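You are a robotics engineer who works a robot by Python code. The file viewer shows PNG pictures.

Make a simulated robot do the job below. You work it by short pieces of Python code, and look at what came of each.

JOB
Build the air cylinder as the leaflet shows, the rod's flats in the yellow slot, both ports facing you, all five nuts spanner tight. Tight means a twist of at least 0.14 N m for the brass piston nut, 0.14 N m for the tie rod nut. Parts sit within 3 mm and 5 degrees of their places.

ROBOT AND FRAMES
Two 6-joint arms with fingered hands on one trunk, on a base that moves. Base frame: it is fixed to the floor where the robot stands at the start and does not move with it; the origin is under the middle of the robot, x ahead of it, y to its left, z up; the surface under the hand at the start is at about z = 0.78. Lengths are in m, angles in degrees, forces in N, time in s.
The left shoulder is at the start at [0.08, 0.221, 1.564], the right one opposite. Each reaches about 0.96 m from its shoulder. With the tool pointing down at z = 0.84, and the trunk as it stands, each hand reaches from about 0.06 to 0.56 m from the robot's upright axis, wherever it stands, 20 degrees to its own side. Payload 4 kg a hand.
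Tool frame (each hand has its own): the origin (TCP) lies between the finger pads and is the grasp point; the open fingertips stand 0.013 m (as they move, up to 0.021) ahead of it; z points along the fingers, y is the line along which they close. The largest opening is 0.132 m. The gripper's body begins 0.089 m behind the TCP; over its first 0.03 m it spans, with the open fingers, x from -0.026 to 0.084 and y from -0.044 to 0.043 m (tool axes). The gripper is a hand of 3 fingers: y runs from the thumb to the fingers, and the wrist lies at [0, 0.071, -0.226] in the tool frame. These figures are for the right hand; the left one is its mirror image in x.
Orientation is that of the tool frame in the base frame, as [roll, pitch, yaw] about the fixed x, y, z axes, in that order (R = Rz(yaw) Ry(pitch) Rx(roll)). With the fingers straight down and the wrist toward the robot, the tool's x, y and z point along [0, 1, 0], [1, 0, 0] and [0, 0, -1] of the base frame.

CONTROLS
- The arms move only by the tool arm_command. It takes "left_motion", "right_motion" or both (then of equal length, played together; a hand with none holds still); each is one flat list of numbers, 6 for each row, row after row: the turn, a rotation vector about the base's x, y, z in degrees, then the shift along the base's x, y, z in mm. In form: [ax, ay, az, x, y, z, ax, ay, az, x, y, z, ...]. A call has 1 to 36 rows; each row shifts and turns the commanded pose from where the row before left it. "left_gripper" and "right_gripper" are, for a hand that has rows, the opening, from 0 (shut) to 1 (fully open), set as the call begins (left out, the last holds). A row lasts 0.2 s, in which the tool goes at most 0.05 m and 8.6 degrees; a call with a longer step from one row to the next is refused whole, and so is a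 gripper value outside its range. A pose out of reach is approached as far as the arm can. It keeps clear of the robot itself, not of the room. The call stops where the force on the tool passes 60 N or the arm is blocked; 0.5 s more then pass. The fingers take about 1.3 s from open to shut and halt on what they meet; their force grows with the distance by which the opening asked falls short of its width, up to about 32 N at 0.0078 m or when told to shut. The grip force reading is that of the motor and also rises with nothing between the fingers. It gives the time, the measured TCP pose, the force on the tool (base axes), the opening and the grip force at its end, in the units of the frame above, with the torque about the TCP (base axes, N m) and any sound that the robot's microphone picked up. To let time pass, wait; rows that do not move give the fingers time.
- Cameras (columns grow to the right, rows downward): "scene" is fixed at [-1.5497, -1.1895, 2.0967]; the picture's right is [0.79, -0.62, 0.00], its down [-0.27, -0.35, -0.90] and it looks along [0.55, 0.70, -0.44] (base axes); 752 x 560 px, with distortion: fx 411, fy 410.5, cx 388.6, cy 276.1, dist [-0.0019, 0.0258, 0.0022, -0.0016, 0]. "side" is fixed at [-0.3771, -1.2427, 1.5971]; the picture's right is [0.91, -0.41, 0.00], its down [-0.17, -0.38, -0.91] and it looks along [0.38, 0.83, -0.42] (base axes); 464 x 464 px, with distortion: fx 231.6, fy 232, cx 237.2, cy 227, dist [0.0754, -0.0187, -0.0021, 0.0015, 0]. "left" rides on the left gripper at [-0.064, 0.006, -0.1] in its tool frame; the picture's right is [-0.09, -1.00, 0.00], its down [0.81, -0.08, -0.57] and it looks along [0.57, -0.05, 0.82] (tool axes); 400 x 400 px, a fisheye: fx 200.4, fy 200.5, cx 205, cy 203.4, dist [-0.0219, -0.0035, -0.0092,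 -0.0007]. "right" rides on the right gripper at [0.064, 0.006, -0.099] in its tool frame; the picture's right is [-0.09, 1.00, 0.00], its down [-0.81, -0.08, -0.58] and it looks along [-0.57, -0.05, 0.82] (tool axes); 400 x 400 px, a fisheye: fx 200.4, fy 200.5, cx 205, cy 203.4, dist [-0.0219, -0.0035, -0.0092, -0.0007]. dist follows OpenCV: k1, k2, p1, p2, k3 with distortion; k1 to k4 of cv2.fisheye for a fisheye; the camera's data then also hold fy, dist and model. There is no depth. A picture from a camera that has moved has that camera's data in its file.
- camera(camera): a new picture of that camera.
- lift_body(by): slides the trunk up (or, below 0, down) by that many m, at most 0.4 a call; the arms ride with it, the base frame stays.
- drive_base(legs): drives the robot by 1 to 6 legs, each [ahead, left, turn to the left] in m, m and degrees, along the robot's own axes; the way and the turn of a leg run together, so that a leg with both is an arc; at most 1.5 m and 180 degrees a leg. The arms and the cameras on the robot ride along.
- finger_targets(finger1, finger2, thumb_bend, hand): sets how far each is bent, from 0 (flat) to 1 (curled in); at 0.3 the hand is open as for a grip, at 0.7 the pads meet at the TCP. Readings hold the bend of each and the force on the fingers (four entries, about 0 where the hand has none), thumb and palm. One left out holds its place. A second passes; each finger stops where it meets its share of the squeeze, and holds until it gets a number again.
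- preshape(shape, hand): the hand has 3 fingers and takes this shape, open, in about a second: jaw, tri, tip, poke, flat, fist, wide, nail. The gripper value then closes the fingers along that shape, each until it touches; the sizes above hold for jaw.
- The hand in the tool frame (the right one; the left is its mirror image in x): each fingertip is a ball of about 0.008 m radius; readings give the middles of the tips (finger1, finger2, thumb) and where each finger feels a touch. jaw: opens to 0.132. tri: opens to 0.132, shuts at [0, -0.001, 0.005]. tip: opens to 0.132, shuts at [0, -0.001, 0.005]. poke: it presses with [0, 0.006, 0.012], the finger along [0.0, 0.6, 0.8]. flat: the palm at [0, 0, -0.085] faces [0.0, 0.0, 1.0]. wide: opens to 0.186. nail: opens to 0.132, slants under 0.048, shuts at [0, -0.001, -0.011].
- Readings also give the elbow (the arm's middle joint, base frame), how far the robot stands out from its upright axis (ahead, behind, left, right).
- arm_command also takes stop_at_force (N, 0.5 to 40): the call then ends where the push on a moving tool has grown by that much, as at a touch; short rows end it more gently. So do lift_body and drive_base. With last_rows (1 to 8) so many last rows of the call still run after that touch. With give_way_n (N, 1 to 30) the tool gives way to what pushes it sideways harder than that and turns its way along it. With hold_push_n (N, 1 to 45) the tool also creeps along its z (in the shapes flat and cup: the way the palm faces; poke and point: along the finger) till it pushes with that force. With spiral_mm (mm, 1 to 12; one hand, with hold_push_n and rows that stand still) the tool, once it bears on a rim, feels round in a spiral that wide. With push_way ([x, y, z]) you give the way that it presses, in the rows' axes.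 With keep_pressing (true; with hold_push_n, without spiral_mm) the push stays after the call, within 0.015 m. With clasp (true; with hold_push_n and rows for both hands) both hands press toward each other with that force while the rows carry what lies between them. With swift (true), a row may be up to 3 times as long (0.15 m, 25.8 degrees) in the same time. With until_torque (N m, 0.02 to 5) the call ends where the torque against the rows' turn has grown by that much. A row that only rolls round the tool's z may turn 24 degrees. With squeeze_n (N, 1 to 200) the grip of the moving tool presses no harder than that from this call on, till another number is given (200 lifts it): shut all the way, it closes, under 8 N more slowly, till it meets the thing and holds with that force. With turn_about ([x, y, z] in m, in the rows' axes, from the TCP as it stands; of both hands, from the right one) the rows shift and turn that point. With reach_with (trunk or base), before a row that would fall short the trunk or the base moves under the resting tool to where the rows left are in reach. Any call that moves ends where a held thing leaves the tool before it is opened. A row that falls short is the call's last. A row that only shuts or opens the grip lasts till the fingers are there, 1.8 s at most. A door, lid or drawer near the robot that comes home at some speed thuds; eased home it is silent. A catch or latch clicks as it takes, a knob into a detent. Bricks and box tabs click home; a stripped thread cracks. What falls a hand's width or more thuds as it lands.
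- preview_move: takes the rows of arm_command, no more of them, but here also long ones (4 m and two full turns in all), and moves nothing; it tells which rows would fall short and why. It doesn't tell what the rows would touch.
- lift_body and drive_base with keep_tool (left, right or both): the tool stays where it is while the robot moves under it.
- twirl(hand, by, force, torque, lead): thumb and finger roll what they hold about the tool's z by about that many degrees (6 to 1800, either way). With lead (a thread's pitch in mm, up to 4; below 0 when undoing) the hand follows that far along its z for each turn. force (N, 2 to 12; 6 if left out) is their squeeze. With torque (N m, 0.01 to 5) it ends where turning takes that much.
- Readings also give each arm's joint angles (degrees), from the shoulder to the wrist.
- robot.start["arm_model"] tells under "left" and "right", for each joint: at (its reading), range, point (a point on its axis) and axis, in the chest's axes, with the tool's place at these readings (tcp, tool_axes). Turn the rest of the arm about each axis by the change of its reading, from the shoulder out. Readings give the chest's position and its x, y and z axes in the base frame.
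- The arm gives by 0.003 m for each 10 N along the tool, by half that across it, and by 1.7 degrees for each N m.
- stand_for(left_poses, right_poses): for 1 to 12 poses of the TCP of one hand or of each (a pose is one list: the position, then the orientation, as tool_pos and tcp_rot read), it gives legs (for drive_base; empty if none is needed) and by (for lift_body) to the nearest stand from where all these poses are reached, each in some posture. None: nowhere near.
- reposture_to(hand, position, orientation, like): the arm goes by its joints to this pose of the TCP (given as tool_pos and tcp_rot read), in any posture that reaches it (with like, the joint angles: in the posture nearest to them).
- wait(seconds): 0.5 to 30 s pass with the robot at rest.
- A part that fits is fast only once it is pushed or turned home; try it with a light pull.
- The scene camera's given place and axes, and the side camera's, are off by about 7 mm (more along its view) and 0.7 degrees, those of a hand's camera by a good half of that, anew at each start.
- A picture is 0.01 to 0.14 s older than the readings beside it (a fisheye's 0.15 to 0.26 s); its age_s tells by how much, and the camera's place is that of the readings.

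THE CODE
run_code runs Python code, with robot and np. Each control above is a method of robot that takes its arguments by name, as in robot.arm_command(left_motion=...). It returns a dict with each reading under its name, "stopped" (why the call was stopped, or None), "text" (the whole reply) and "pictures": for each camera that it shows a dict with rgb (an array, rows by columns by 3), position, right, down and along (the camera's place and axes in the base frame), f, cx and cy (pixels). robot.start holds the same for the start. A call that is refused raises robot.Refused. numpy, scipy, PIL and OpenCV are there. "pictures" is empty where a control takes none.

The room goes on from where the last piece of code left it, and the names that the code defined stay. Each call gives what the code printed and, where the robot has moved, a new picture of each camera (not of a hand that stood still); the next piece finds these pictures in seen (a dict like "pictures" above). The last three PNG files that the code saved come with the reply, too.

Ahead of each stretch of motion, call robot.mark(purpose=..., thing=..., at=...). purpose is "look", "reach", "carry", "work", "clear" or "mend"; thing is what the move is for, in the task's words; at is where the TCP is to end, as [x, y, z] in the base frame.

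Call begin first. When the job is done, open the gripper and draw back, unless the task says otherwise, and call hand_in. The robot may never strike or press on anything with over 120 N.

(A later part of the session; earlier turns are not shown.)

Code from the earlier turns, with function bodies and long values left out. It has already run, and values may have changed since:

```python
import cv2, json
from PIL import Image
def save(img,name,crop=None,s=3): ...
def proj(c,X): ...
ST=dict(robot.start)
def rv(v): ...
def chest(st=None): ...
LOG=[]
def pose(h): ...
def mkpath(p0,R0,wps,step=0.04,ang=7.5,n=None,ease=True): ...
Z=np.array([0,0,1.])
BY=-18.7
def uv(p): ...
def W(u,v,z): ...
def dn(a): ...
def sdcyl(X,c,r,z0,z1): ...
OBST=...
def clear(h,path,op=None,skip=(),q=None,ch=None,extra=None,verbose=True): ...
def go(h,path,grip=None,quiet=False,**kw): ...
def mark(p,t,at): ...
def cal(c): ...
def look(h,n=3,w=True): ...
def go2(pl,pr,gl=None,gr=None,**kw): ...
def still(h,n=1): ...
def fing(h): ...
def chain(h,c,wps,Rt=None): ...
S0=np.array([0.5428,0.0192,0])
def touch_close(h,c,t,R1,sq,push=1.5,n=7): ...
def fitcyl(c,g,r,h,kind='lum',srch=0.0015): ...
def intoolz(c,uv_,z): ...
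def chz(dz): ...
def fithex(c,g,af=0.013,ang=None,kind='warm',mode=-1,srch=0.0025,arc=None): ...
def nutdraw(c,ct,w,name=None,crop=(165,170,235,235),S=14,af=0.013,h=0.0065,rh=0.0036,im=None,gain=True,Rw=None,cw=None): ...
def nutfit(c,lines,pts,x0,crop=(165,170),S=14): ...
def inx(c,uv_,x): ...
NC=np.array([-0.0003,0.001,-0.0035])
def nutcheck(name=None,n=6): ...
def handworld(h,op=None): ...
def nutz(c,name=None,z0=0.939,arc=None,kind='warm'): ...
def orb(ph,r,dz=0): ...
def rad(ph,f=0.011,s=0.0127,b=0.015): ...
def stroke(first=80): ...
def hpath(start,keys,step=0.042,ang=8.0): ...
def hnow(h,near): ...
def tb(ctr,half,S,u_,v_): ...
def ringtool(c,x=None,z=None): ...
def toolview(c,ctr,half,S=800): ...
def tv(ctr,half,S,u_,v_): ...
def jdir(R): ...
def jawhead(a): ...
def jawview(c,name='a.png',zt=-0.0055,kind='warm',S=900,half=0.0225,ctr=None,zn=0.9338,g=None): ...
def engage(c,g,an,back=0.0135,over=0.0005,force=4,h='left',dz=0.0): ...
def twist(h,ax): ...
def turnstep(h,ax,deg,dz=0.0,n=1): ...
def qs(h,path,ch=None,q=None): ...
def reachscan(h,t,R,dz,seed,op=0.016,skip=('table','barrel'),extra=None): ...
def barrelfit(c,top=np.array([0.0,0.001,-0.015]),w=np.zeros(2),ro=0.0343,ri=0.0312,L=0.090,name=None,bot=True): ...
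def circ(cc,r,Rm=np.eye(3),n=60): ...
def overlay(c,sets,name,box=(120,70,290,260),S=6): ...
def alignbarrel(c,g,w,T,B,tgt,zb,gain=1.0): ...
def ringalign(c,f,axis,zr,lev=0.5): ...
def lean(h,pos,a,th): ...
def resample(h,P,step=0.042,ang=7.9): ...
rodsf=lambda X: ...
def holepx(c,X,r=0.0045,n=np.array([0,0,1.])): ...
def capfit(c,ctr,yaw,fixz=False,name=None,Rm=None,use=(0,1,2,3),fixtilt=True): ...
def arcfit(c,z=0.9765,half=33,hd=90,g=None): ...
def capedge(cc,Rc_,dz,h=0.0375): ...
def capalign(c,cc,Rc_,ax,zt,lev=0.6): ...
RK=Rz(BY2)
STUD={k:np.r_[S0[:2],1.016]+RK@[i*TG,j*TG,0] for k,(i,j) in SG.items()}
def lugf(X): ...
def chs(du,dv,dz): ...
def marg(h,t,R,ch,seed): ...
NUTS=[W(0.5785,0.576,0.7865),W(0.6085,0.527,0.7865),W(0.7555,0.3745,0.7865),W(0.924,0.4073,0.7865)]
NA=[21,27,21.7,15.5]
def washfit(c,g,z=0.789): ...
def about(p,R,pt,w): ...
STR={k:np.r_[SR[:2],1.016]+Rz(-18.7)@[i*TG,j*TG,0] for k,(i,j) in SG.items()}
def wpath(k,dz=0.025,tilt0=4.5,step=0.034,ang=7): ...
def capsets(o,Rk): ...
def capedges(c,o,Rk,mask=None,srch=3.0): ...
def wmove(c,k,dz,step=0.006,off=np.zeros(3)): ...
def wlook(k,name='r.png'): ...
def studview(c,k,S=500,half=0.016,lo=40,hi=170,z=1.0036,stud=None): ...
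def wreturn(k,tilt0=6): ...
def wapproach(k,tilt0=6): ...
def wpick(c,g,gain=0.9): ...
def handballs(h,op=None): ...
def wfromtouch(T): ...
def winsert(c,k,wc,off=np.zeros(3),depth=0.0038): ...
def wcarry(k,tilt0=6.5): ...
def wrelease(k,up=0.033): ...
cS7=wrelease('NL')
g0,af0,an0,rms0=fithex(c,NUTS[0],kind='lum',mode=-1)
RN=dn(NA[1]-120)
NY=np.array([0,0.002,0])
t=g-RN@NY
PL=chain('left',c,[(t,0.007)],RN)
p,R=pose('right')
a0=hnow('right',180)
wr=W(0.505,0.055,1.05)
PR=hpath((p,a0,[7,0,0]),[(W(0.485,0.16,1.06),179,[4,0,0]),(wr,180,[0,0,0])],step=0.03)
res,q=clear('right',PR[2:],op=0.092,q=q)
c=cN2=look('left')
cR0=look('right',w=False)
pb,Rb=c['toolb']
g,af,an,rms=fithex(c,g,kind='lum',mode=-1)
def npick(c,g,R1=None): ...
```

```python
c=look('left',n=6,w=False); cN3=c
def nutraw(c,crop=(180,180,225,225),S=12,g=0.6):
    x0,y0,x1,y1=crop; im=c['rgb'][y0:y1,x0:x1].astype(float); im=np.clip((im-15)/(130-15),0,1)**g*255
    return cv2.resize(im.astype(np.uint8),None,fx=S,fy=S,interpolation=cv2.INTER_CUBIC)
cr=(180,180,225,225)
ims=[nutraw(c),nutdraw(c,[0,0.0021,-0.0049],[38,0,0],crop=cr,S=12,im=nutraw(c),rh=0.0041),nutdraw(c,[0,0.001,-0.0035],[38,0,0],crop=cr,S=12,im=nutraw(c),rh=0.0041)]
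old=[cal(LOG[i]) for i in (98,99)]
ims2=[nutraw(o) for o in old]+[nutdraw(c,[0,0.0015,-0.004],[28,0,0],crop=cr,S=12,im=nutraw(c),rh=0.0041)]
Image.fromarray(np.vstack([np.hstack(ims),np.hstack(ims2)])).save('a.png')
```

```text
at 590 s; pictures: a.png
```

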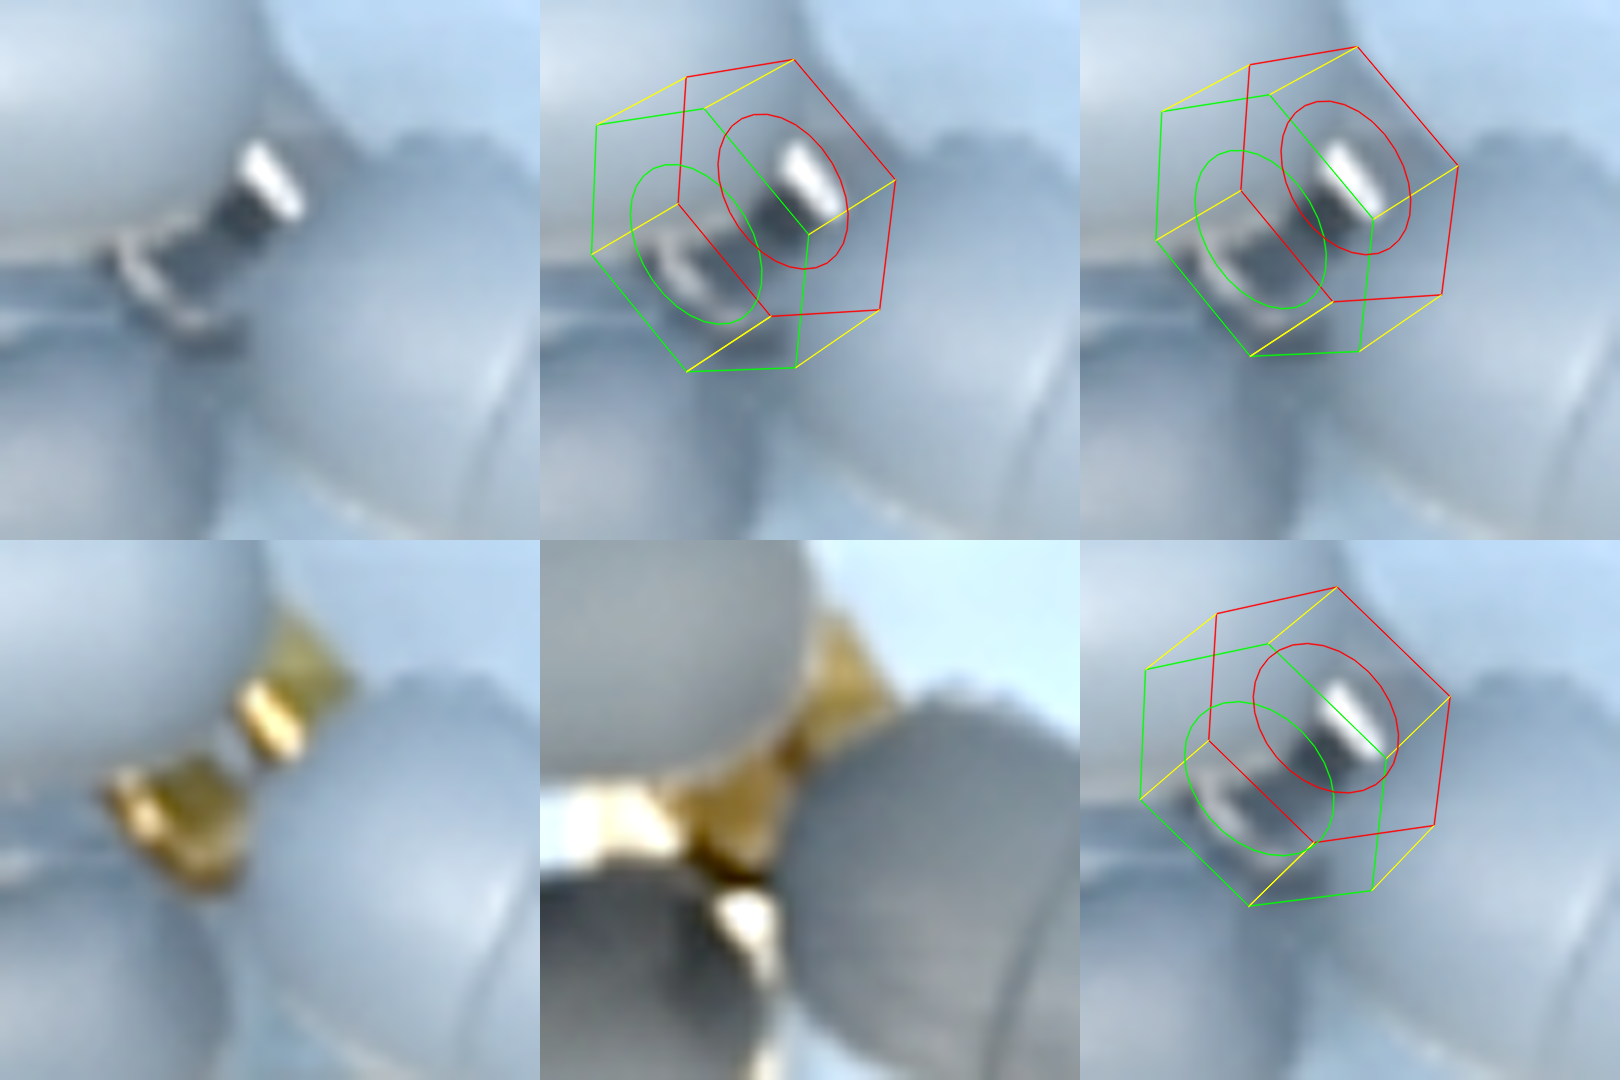

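```python
def otherstuds(k):
    return lambda X:np.min([sdcyl(X,STUD[j][:2],0.0042,0.99,1.016) for j in STUD if j!=k],axis=0)
def nutpose(k,a,dz,tilt=-46,nc=None):
    R=dn(a)@rv([tilt,0,0]); return STUD[k]+dz*Z-R@(NC if nc is None else nc),R
for k,As in (('FR',(-110,-118,-126,-135)),('NR',(-20,-45,-55,-65)),('FL',(-80,-95,-110)),('NL',(-45,-70,-90))):
    for a in As:
        t,R=nutpose(k,a,-0.0032); m,q=marg('left',t,R,None,[-20,-15,0,130,5,-100,a+30]); o=[]
        for op in (0.0,0.013):
            B=handballs('left',op); X=B[:,:3]@R.T+t; o.append([round(float((f(X)-B[:,3]).min())*1000,1) for f in (otherstuds(k),OBST['cap'],OBST['lug'])])
        print(k,a,'margin',m,'studs/cap/lug shut',o[0],'open',o[1])
```

```text
FR -110 margin 15 studs/cap/lug shut [5.0, -6.0, 7.7] open [5.0, -6.7, 11.1]
FR -118 margin 14 studs/cap/lug shut [12.1, -1.9, 6.5] open [12.1, -4.6, 10.3]
FR -126 margin 13 studs/cap/lug shut [18.9, -0.3, 5.5] open [18.9, -3.0, 8.8]
FR -135 margin 12 studs/cap/lug shut [25.7, 0.6, 4.9] open [25.6, -2.4, 7.3]
NR -20 margin 21 studs/cap/lug shut [32.8, 1.9, 4.9] open [34.9, -0.8, 4.6]
NR -45 margin 23 studs/cap/lug shut [25.7, 0.5, 4.3] open [25.5, -2.5, 6.6]
NR -55 margin 23 studs/cap/lug shut [18.1, -0.7, 5.0] open [18.1, -3.3, 8.4]
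NR -65 margin 23 studs/cap/lug shut [9.5, -3.6, 6.4] open [9.7, -5.2, 10.4]
FL -80 margin 19 studs/cap/lug shut [32.9, 2.1, 6.4] open [35.1, -0.6, 5.8]
FL -95 margin 17 studs/cap/lug shut [33.0, 2.1, 7.3] open [33.7, -0.6, 6.5]
FL -110 margin 14 studs/cap/lug shut [33.7, 1.9, 7.8] open [33.4, -0.8, 8.2]
NL -45 margin 19 studs/cap/lug shut [33.6, 1.3, 12.5] open [33.6, -1.9, 12.4]
NL -70 margin 20 studs/cap/lug shut [33.2, 1.9, 7.8] open [32.8, -0.8, 8.3]
NL -90 margin 21 studs/cap/lug shut [32.3, 2.1, 6.8] open [33.5, -0.6, 5.9]
at 590 s; pictures: none, as the robot has not moved
```

```python
AN={'FR':-140,'NR':-35,'FL':-92,'NL':-80}; TN=-45
def npath(k,dz=0.016,step=0.036,ang=7.5,near=-100,via=None):
    p,R=pose('left'); a0=hnow('left',near); a=AN[k]; t,Rt=nutpose(k,a,dz,TN); u0=uv(p); u1=uv(t)
    T=lambda s:[TN*s,0,0]
    keys=via or [(W(u0[0]-0.008,u0[1]-0.02,0.87),a0+0.15*(a-a0),T(0.15)),(W(0.5*(u0[0]+u1[0])+0.005,0.39,0.99),a0+0.5*(a-a0),T(0.55))]
    if k in('FR','NR'): keys=keys+[(W(u1[0]+(0.012 if k=='FR' else -0.012),0.26,1.054),a0+0.88*(a-a0),T(0.92)),(W(u1[0]+(0.003 if k=='FR' else -0.003),u1[1]+0.012,t[2]+0.01),a,T(1))]
    else: keys=keys+[(W(u1[0],u1[1]+0.04,t[2]+0.012),a0+0.95*(a-a0),T(0.97))]
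    return hpath((p,a0,[0,0,0]),keys+[(t,a,T(1))],step=step,ang=ang)
NB=np.array([np.r_[NC,0.008]])
OBST['right hand']=lambda X:(np.linalg.norm(X[:,None,:]-handworld('right')[None,:,:3],axis=2)-handworld('right')[None,:,3]).min(1)
P=npath('FR'); res,q=clear('left',P,op=0.001,skip=('table',),extra=NB); Q=qs('left',P); print(np.round(Q).astype(int)[::3])
if Q[:,-1].max()<1 and min(v[0] for v in res.values())>0.004:
    mark('carry','first tie rod nut',P[-1][0]-0.019*Z)
    r=go('left',P); fing('left')
    c=cN4=look('left'); cR1=look('right',w=False); fing('left'); pb,Rb=c['toolb']; print('nut-stud',np.round(uv(pb+Rb@NC-STUD['FR'])*1000,1))
    overlay(c,capsets(S0,RK),'l.png',(110,100,290,280),6); save(cR1['rgb'],'r.png',(150,220,250,300),10)
    Image.fromarray(np.hstack([nutraw(c),nutdraw(c,NC,[47,0,0],crop=cr,S=12,im=nutraw(c),rh=0.0041)])).save('a.png')
```

```text
left 15 rows; ikerr 0.0 jump 9 margin 4 [ -30   -1    0  105    5 -106 -109] {'cage': (0.007, 14), 'rod': (0.042, 0), 'barrel': (0.044, 14), 'lug': (0.013, 14), 'cap': (0.019, 14)}
[[   9   -8    0   81  -39  -69  -91    0]
 [   8  -13    0  103  -25  -80 -111    0]
 [   1  -13    0  114  -15  -93 -117    0]
 [  -8  -10    0  118   -4 -106 -120    0]
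 [ -21   -4    0  113    3 -110 -115    0]]
t=593.9 stopped=None
 left pos=[0.5598, -0.0187, 1.0306] rot=[135.2, 0.0, -68.5] F=[-0.1, 0.1, 0.4] M=[0.01, -0.01, 0.01] open=0.0007 grip=4.9 q=[-30.3, -1.5, 0.0, 106.6, 4.7, -106.5, -108.0]
 tips [[-0.0116, 0.0083, -0.0106], [0.0122, 0.0095, -0.0105], [-0.0002, -0.0086, -0.0139]] ff [3.1, 3.3, 0.1, 0.0, 3.8, 0.0] bend [0.74, 0.74, 0.59] {'left_touch': [[-0.0072, 0.002, -0.0039], [0.007, 0.0039, -0.0031], [0.0, -0.002, -0.0094]], 'the left tool went since the first touch': [-0.0005, 0.0017, -0.0056]}
 tips [[-0.0116, 0.0083, -0.0106], [0.0122, 0.0095, -0.0105], [-0.0002, -0.0086, -0.0139]] ff [3.1, 3.3, 0.0, 0.1, 3.8, 0.0] bend [0.74, 0.74, 0.59] {'left_touch': [[-0.0075, 0.0024, -0.0045], [0.0069, 0.0037, -0.0029], [0.0007, -0.0018, -0.0092]], 'the left tool went since the first touch': [-0.0005, 0.0017, -0.0056]}
nut-stud [ 1.2 -0.9 18.3]
at 594 s; pictures: scene, left, side, l.png, r.png, a.png
```

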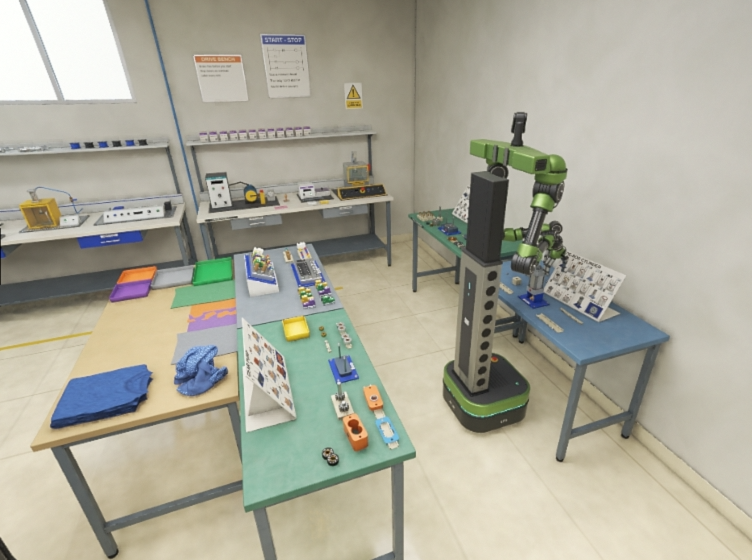

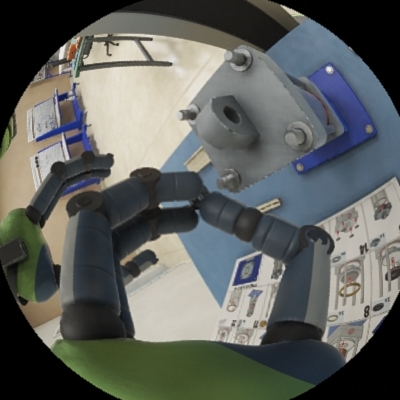

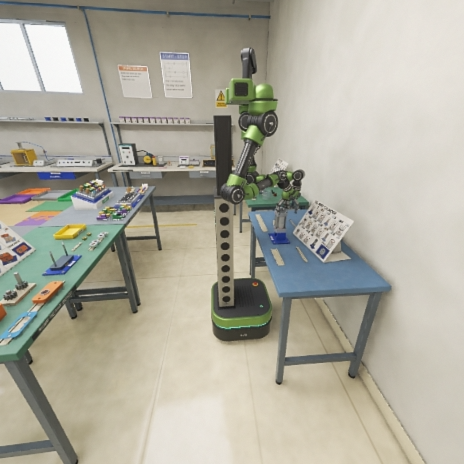

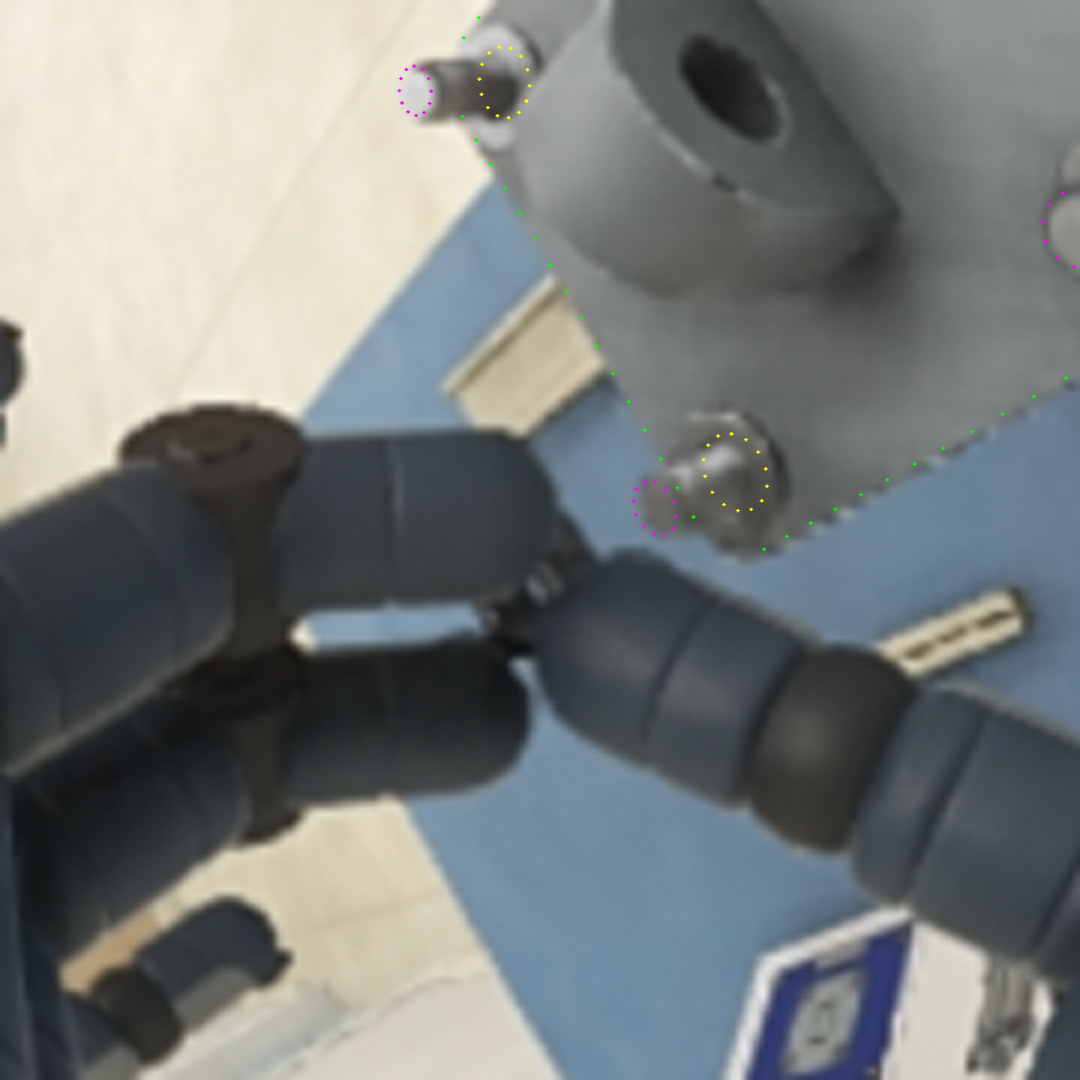

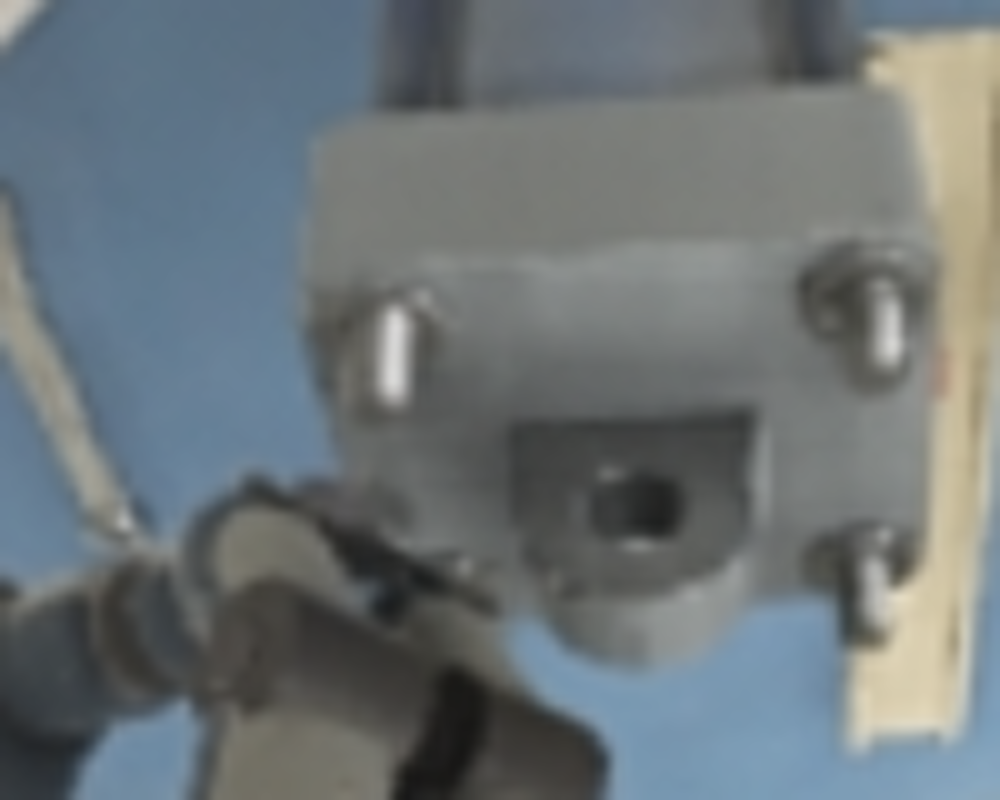

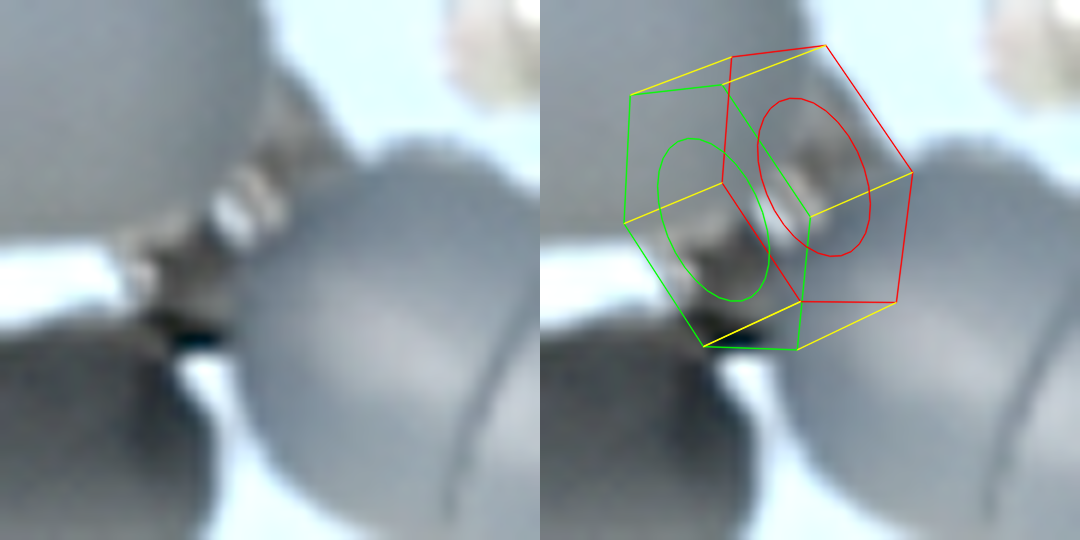

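```python
def nmove(c,k,dz,off=np.zeros(3),nc=None):
    pb,Rb=c['toolb']; p,R=pose('left'); d=STUD[k]+off+dz*Z-(pb+Rb@(NC if nc is None else nc)); return p,R,d
def nlook(k,w=True):
    c=look('left',w=w); pb,Rb=c['toolb']; e=uv(pb+Rb@NC-STUD[k])*1000; print('nut-stud',np.round(e,1),'F',ST['left_force']); fing('left')
    cr2=(180,165,240,225); im=nutraw(c,cr2,10,0.75); im2=nutdraw(c,NC,[47,0,0],crop=cr2,S=10,im=im.copy(),rh=0.0041)
    for X,col in ((circ(STUD[k],0.003,n=14),(255,0,255)),(circ(STUD[k]-0.0124*Z,0.008,n=20),(0,255,255))):
        for a,b in proj(c,X): cv2.circle(im2,(int((a-cr2[0]+.5)*10),int((b-cr2[1]+.5)*10)),2,col,-1)
    Image.fromarray(np.hstack([im,im2])).save('l.png'); return c,e
p,R,d=nmove(cN4,'FR',0.0065)
r=go('left',mkpath(p,R,[(p+d*[1,1,0.5],R,0.007),(p+d,R,0.004)]),quiet=True)
c,e=nlook('FR'); cN5=c; save(look('right',w=False)['rgb'],'r.png',(150,220,250,300),10)
```

```text
nut-stud [-0.4  0.1  5.8] F [0.1, -0.1, -0.5]
 tips [[-0.0116, 0.0083, -0.0106], [0.0122, 0.0095, -0.0105], [-0.0002, -0.0086, -0.0139]] ff [3.2, 3.5, 0.1, 0.0, 3.9, 0.0] bend [0.74, 0.74, 0.59] {'left_touch': [[-0.0068, 0.0016, -0.0039], [0.007, 0.003, -0.0034], [0.0, -0.0016, -0.0089]], 'the left tool went since the first touch': [-0.0005, 0.0017, -0.0056]}
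at 596 s; pictures: scene, left, side, l.png, r.png
```

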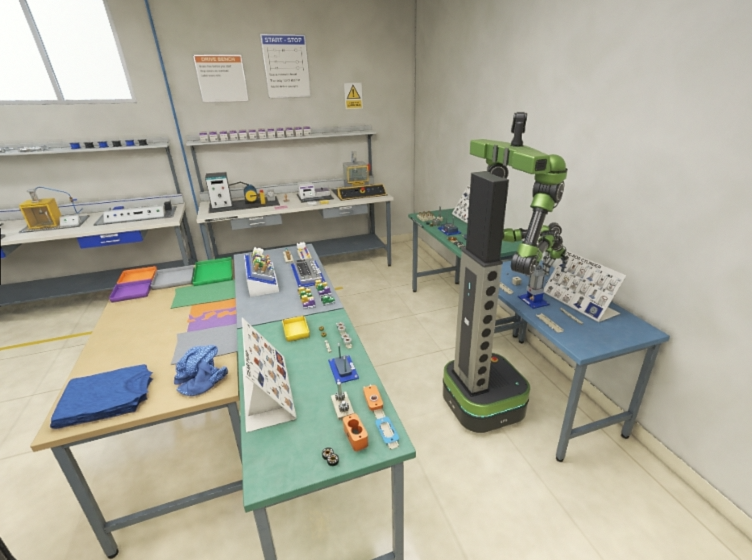

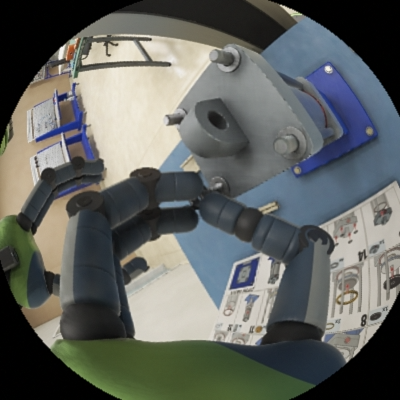

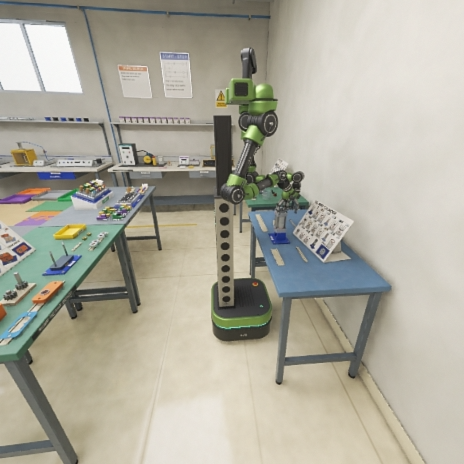

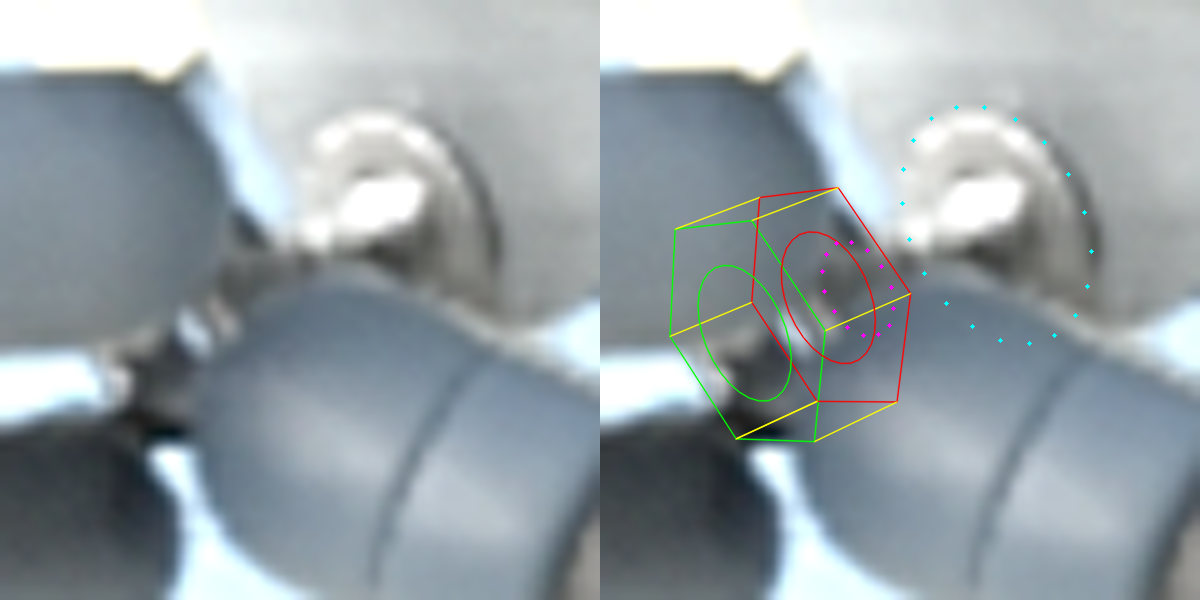

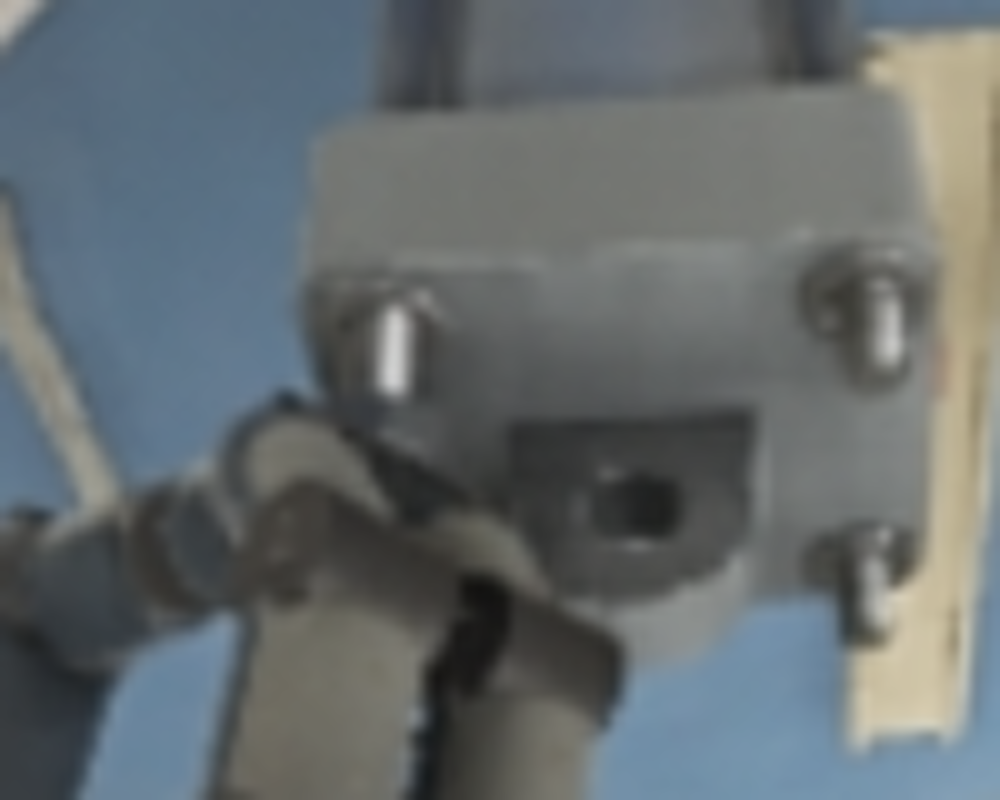

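```python
p,R,d=nmove(cN5,'FR',-0.0035)
mark('work','first tie rod nut (onto its stud)',p+d)
r=go('left',mkpath(p,R,[(p+d*[1,1,0.2],R,0.002),(p+d,R,0.0015)]),stop_at_force=2.5)
c,e=nlook('FR')
```

```text
t=597.3 stopped=None
 left pos=[0.5589, -0.0157, 1.0093] rot=[135.2, 0.0, -68.5] F=[0.2, 0.7, 0.3] M=[-0.01, 0.0, -0.02] open=0.0007 grip=5.0 q=[-30.2, -2.2, 0.0, 103.7, 4.7, -102.9, -108.4]
nut-stud [-0.7  1.3 -3.4] F [0.2, 1.1, 0.6]
 tips [[-0.0116, 0.0083, -0.0106], [0.0117, 0.0078, -0.0111], [0.0001, -0.0069, -0.0144]] ff [4.2, 3.2, 0.0, 0.1, 5.0, 0.1] bend [0.74, 0.74, 0.59] {'left_touch': [[-0.0065, 0.0031, -0.0038], [0.0067, 0.0028, -0.0027], [0.0007, -0.0021, -0.0089]], 'the left tool went since the first touch': [-0.0005, 0.0017, -0.0056]}
at 598 s; pictures: scene, left, side, l.png
```

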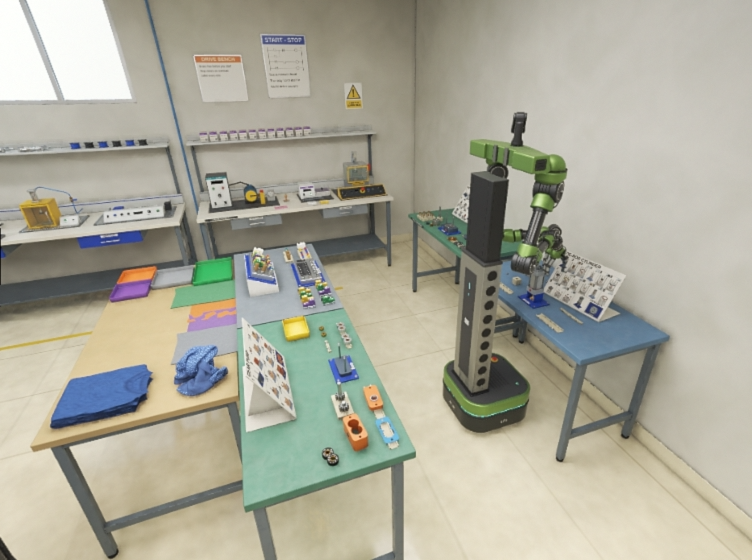

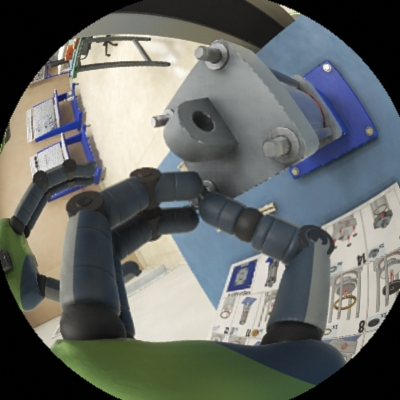

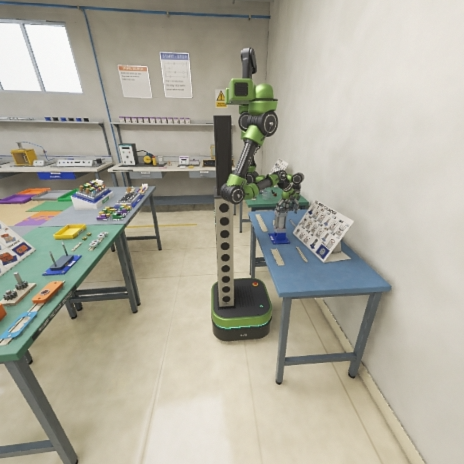

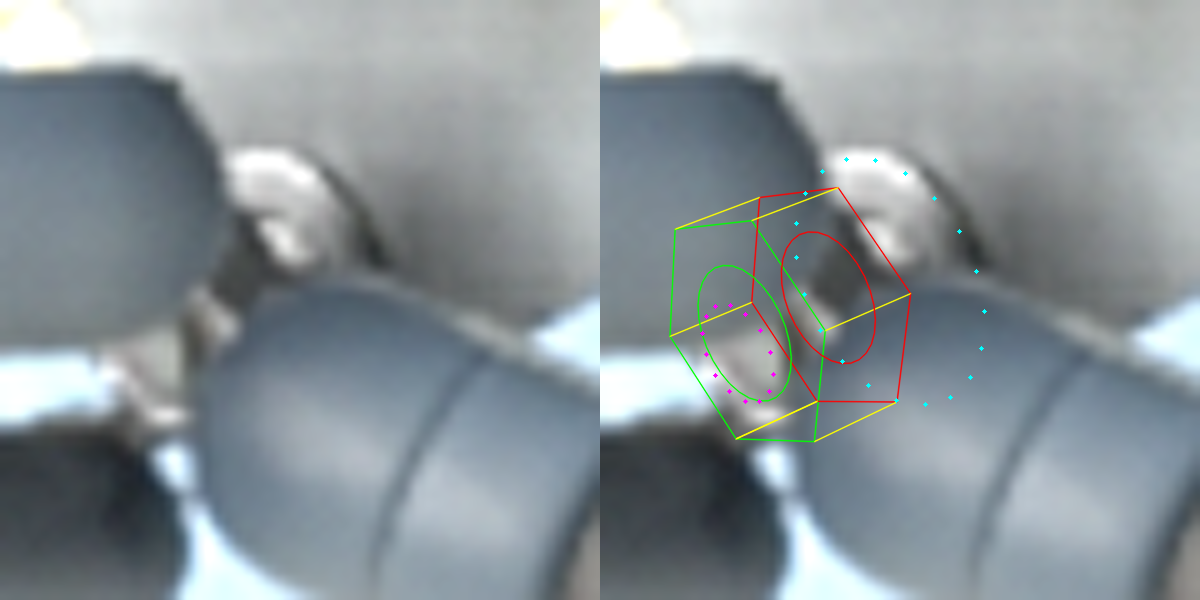

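```python
def nrelease(k):
    p,R=pose('left'); b=-R[:,2]; mark('clear','tie rod nut',p+0.008*b+0.03*Z)
    P=[(p+0.0008*b,R),(p+0.003*b,R),(p+0.008*b+0.002*Z,R),(p+0.011*b+0.012*Z,R),(p+0.012*b+0.026*Z,R)]
    r=go('left',P,grip=0.012/0.132,squeeze_n=200); fing('left')
    c=look('left'); cr_=look('right',w=False); save(c['rgb'],'l.png',(150,20,350,220),5); save(cr_['rgb'],'r.png',(150,220,250,300),10); return c,cr_
cN6,cR2=nrelease('FR')
```

```text
t=600.0 stopped=None
 left pos=[0.5665, -0.0122, 1.0442] rot=[135.3, 0.0, -68.5] F=[0.9, -0.5, 0.4] M=[0.02, 0.05, -0.02] open=0.0116 grip=0.1 q=[-29.0, -1.0, 0.0, 108.2, 4.7, -108.6, -109.1]
 tips [[-0.0117, 0.0143, -0.0108], [0.012, 0.0144, -0.0105], [-0.0008, -0.0158, -0.0106]] ff [0.0, 0.0, 0.0, 0.0, 0.1, 0.0] bend [0.72, 0.72, 0.53] {'left_touch': [[-0.0065, 0.0031, -0.0038], [0.0067, 0.0028, -0.0027], [0.0007, -0.0021, -0.0089]], 'the left tool went since the first touch': [-0.0005, 0.0017, -0.0056]}
at 601 s; pictures: scene, left, side, l.png, r.png
```

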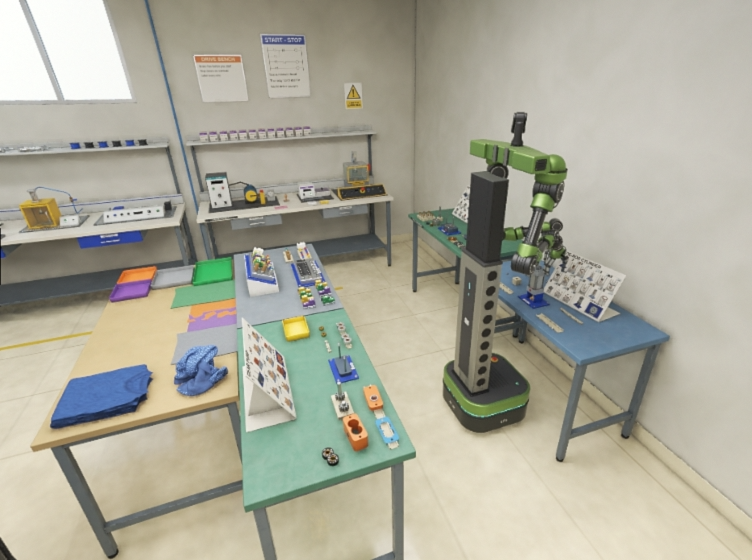

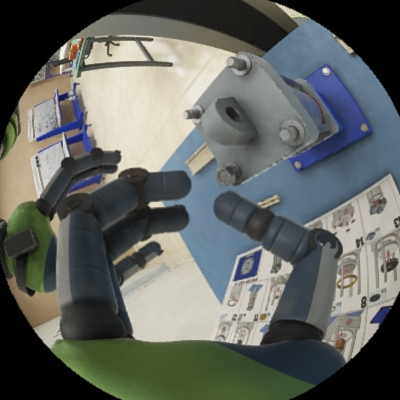

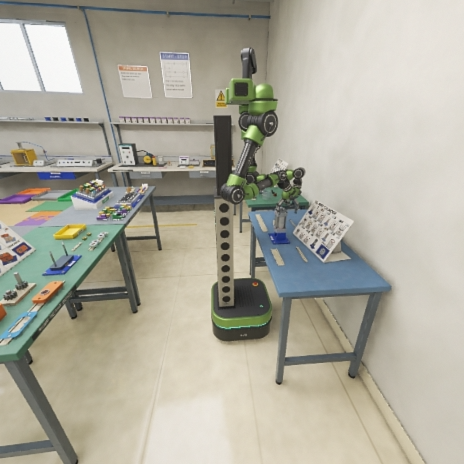

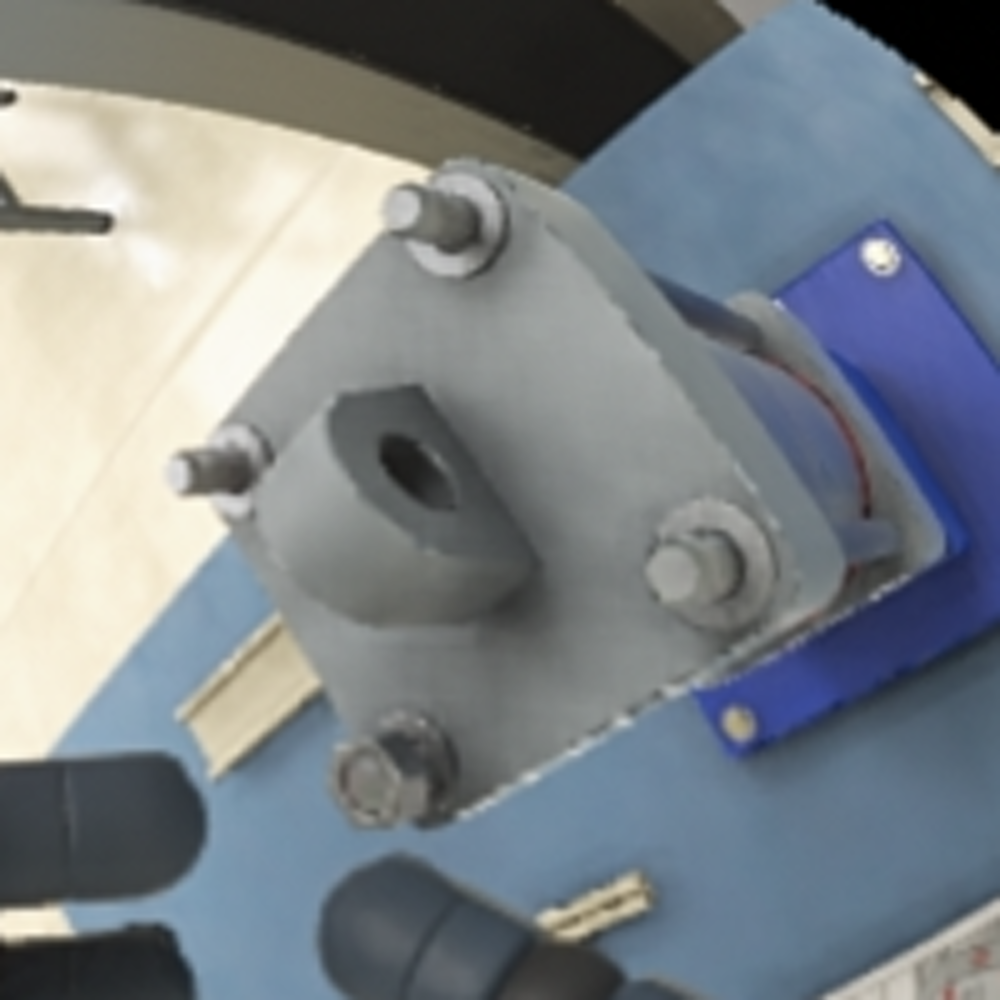

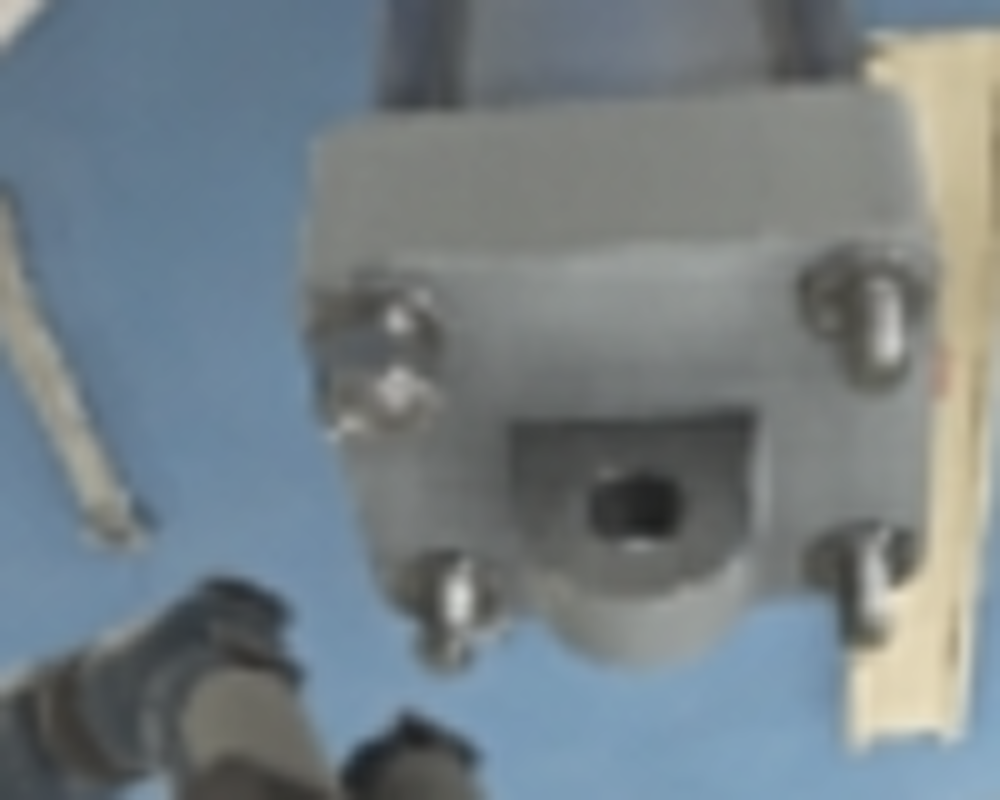

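```python
import inspect
print(NUTS,NA,NC,STUD,STR,OBST.keys())
for h in('left','right'): print(h,ST[h+'_tool_pos'],ST[h+'_tcp_rot'],ST[h+'_joint angles'],ST[h+'_opening'])
print(chest())
```

```text
[array([0.7329, 0.3615, 0.7865]), array([0.7458, 0.3056, 0.7865]), array([0.8357, 0.1125, 0.7865]), array([1.0058, 0.0896, 0.7865])] [np.float64(21.82168256164833), np.float64(27.770603936336997), 21.7, 15.5] [-0.0003  0.001  -0.0035] {'NL': array([0.5253, 0.0551, 1.016 ]), 'NR': array([0.5069, 0.0017, 1.016 ]), 'FL': array([0.5787, 0.0367, 1.016 ]), 'FR': array([ 0.5603, -0.0167,  1.016 ])} {'NL': array([0.5262, 0.0565, 1.016 ]), 'NR': array([0.508, 0.003, 1.016]), 'FL': array([0.5797, 0.0384, 1.016 ]), 'FR': array([ 0.5616, -0.0151,  1.016 ])} dict_keys(['table', 'wall', 'green', 'leaflet', 'cage', 'rod', 'barrel', 'lug', 'cap', 'right hand'])
left [0.5664, -0.0123, 1.0442] [135.2, 0.0, -68.5] [-29.0, -1.0, 0.0, 108.2, 4.7, -108.7, -109.1] 0.0116
right [0.4962, -0.1096, 1.0512] [-179.6, 0.0, -109.1] [-30.7, -35.8, 0.0, 138.4, -21.2, -67.9, -147.0] 0.0921
(array([0.2737, 0.1179, 1.5647]), array([[ 0.9471,  0.321 ,  0.0006],
       [-0.321 ,  0.9471, -0.0007],
       [-0.0008,  0.0005,  1.    ]]))
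at 601 s; pictures: none, as the robot has not moved
```

```python
cs=robot.camera(camera='scene'); 
c=look('left',w=False); cr=look('right',w=False)
Image.fromarray(np.hstack([cv2.resize(c['rgb'],None,fx=2,fy=2),cv2.resize(cr['rgb'],None,fx=2,fy=2)])).save('a.png')
save(cr['rgb'],'r.png',(150,220,250,300),10)
p,R=pose('left'); a0=hnow('left',-140); print(a0,uv(p))
g0=NUTS[0]; a1=NA[0]-120; t=g0-dn(a1)@NY; t[2]=0.795; u1=uv(t); print(NY,u1)
T=lambda s:[TN*s,0,0]
keys=[(W(uv(p)[0]+0.008,0.26,1.056),a0+0.1*(a1-a0),T(0.92)),(W(0.565,0.39,0.99),a0+0.5*(a1-a0),T(0.55)),(W(u1[0]-0.004,u1[1]-0.03,0.86),a0+0.9*(a1-a0),T(0.12)),(t+0.012*Z,a1,T(0)),(t,a1,T(0))]
P=hpath((p,a0,T(1)),keys,step=0.04)
clear('left',P,op=0.015)
print(np.round(qs('left',P)).astype(int))
```

```text
-139.8 [0.5404 0.1699 1.0442]
[0.    0.002 0.   ] [0.5786 0.5794 0.795 ]
left 14 rows; ikerr 0.0 jump 10 margin 4 [ 18  -8   0  75 -44 -56 -94] {'table': (0.017, 13), 'cage': (0.029, 0), 'rod': (0.054, 13), 'lug': (0.038, 0), 'cap': (0.041, 0)}
[[ -24   -3    0  111    4 -111 -114    0]
 [ -19   -5    0  115    2 -111 -117    0]
 [ -13   -7    0  117    0 -110 -121    0]
 [  -9  -10    0  119   -4 -107 -122    0]
 [  -5  -12    0  118   -8 -102 -122    0]
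 [  -2  -14    0  117  -12  -96 -121    0]
 [   1  -16    0  115  -15  -91 -120    0]
 [   5  -16    0  113  -18  -86 -119    0]
 [   9  -17    0  109  -21  -81 -118    0]
 [  12  -16    0  105  -25  -75 -117    0]
 [  15  -15    0   99  -28  -70 -114    0]
 [  17  -13    0   93  -33  -65 -109    0]
 [  18  -11    0   85  -39  -60 -101    0]
 [  18   -8    0   75  -44  -56  -94    0]]
at 601 s; pictures: a.png, r.png
```

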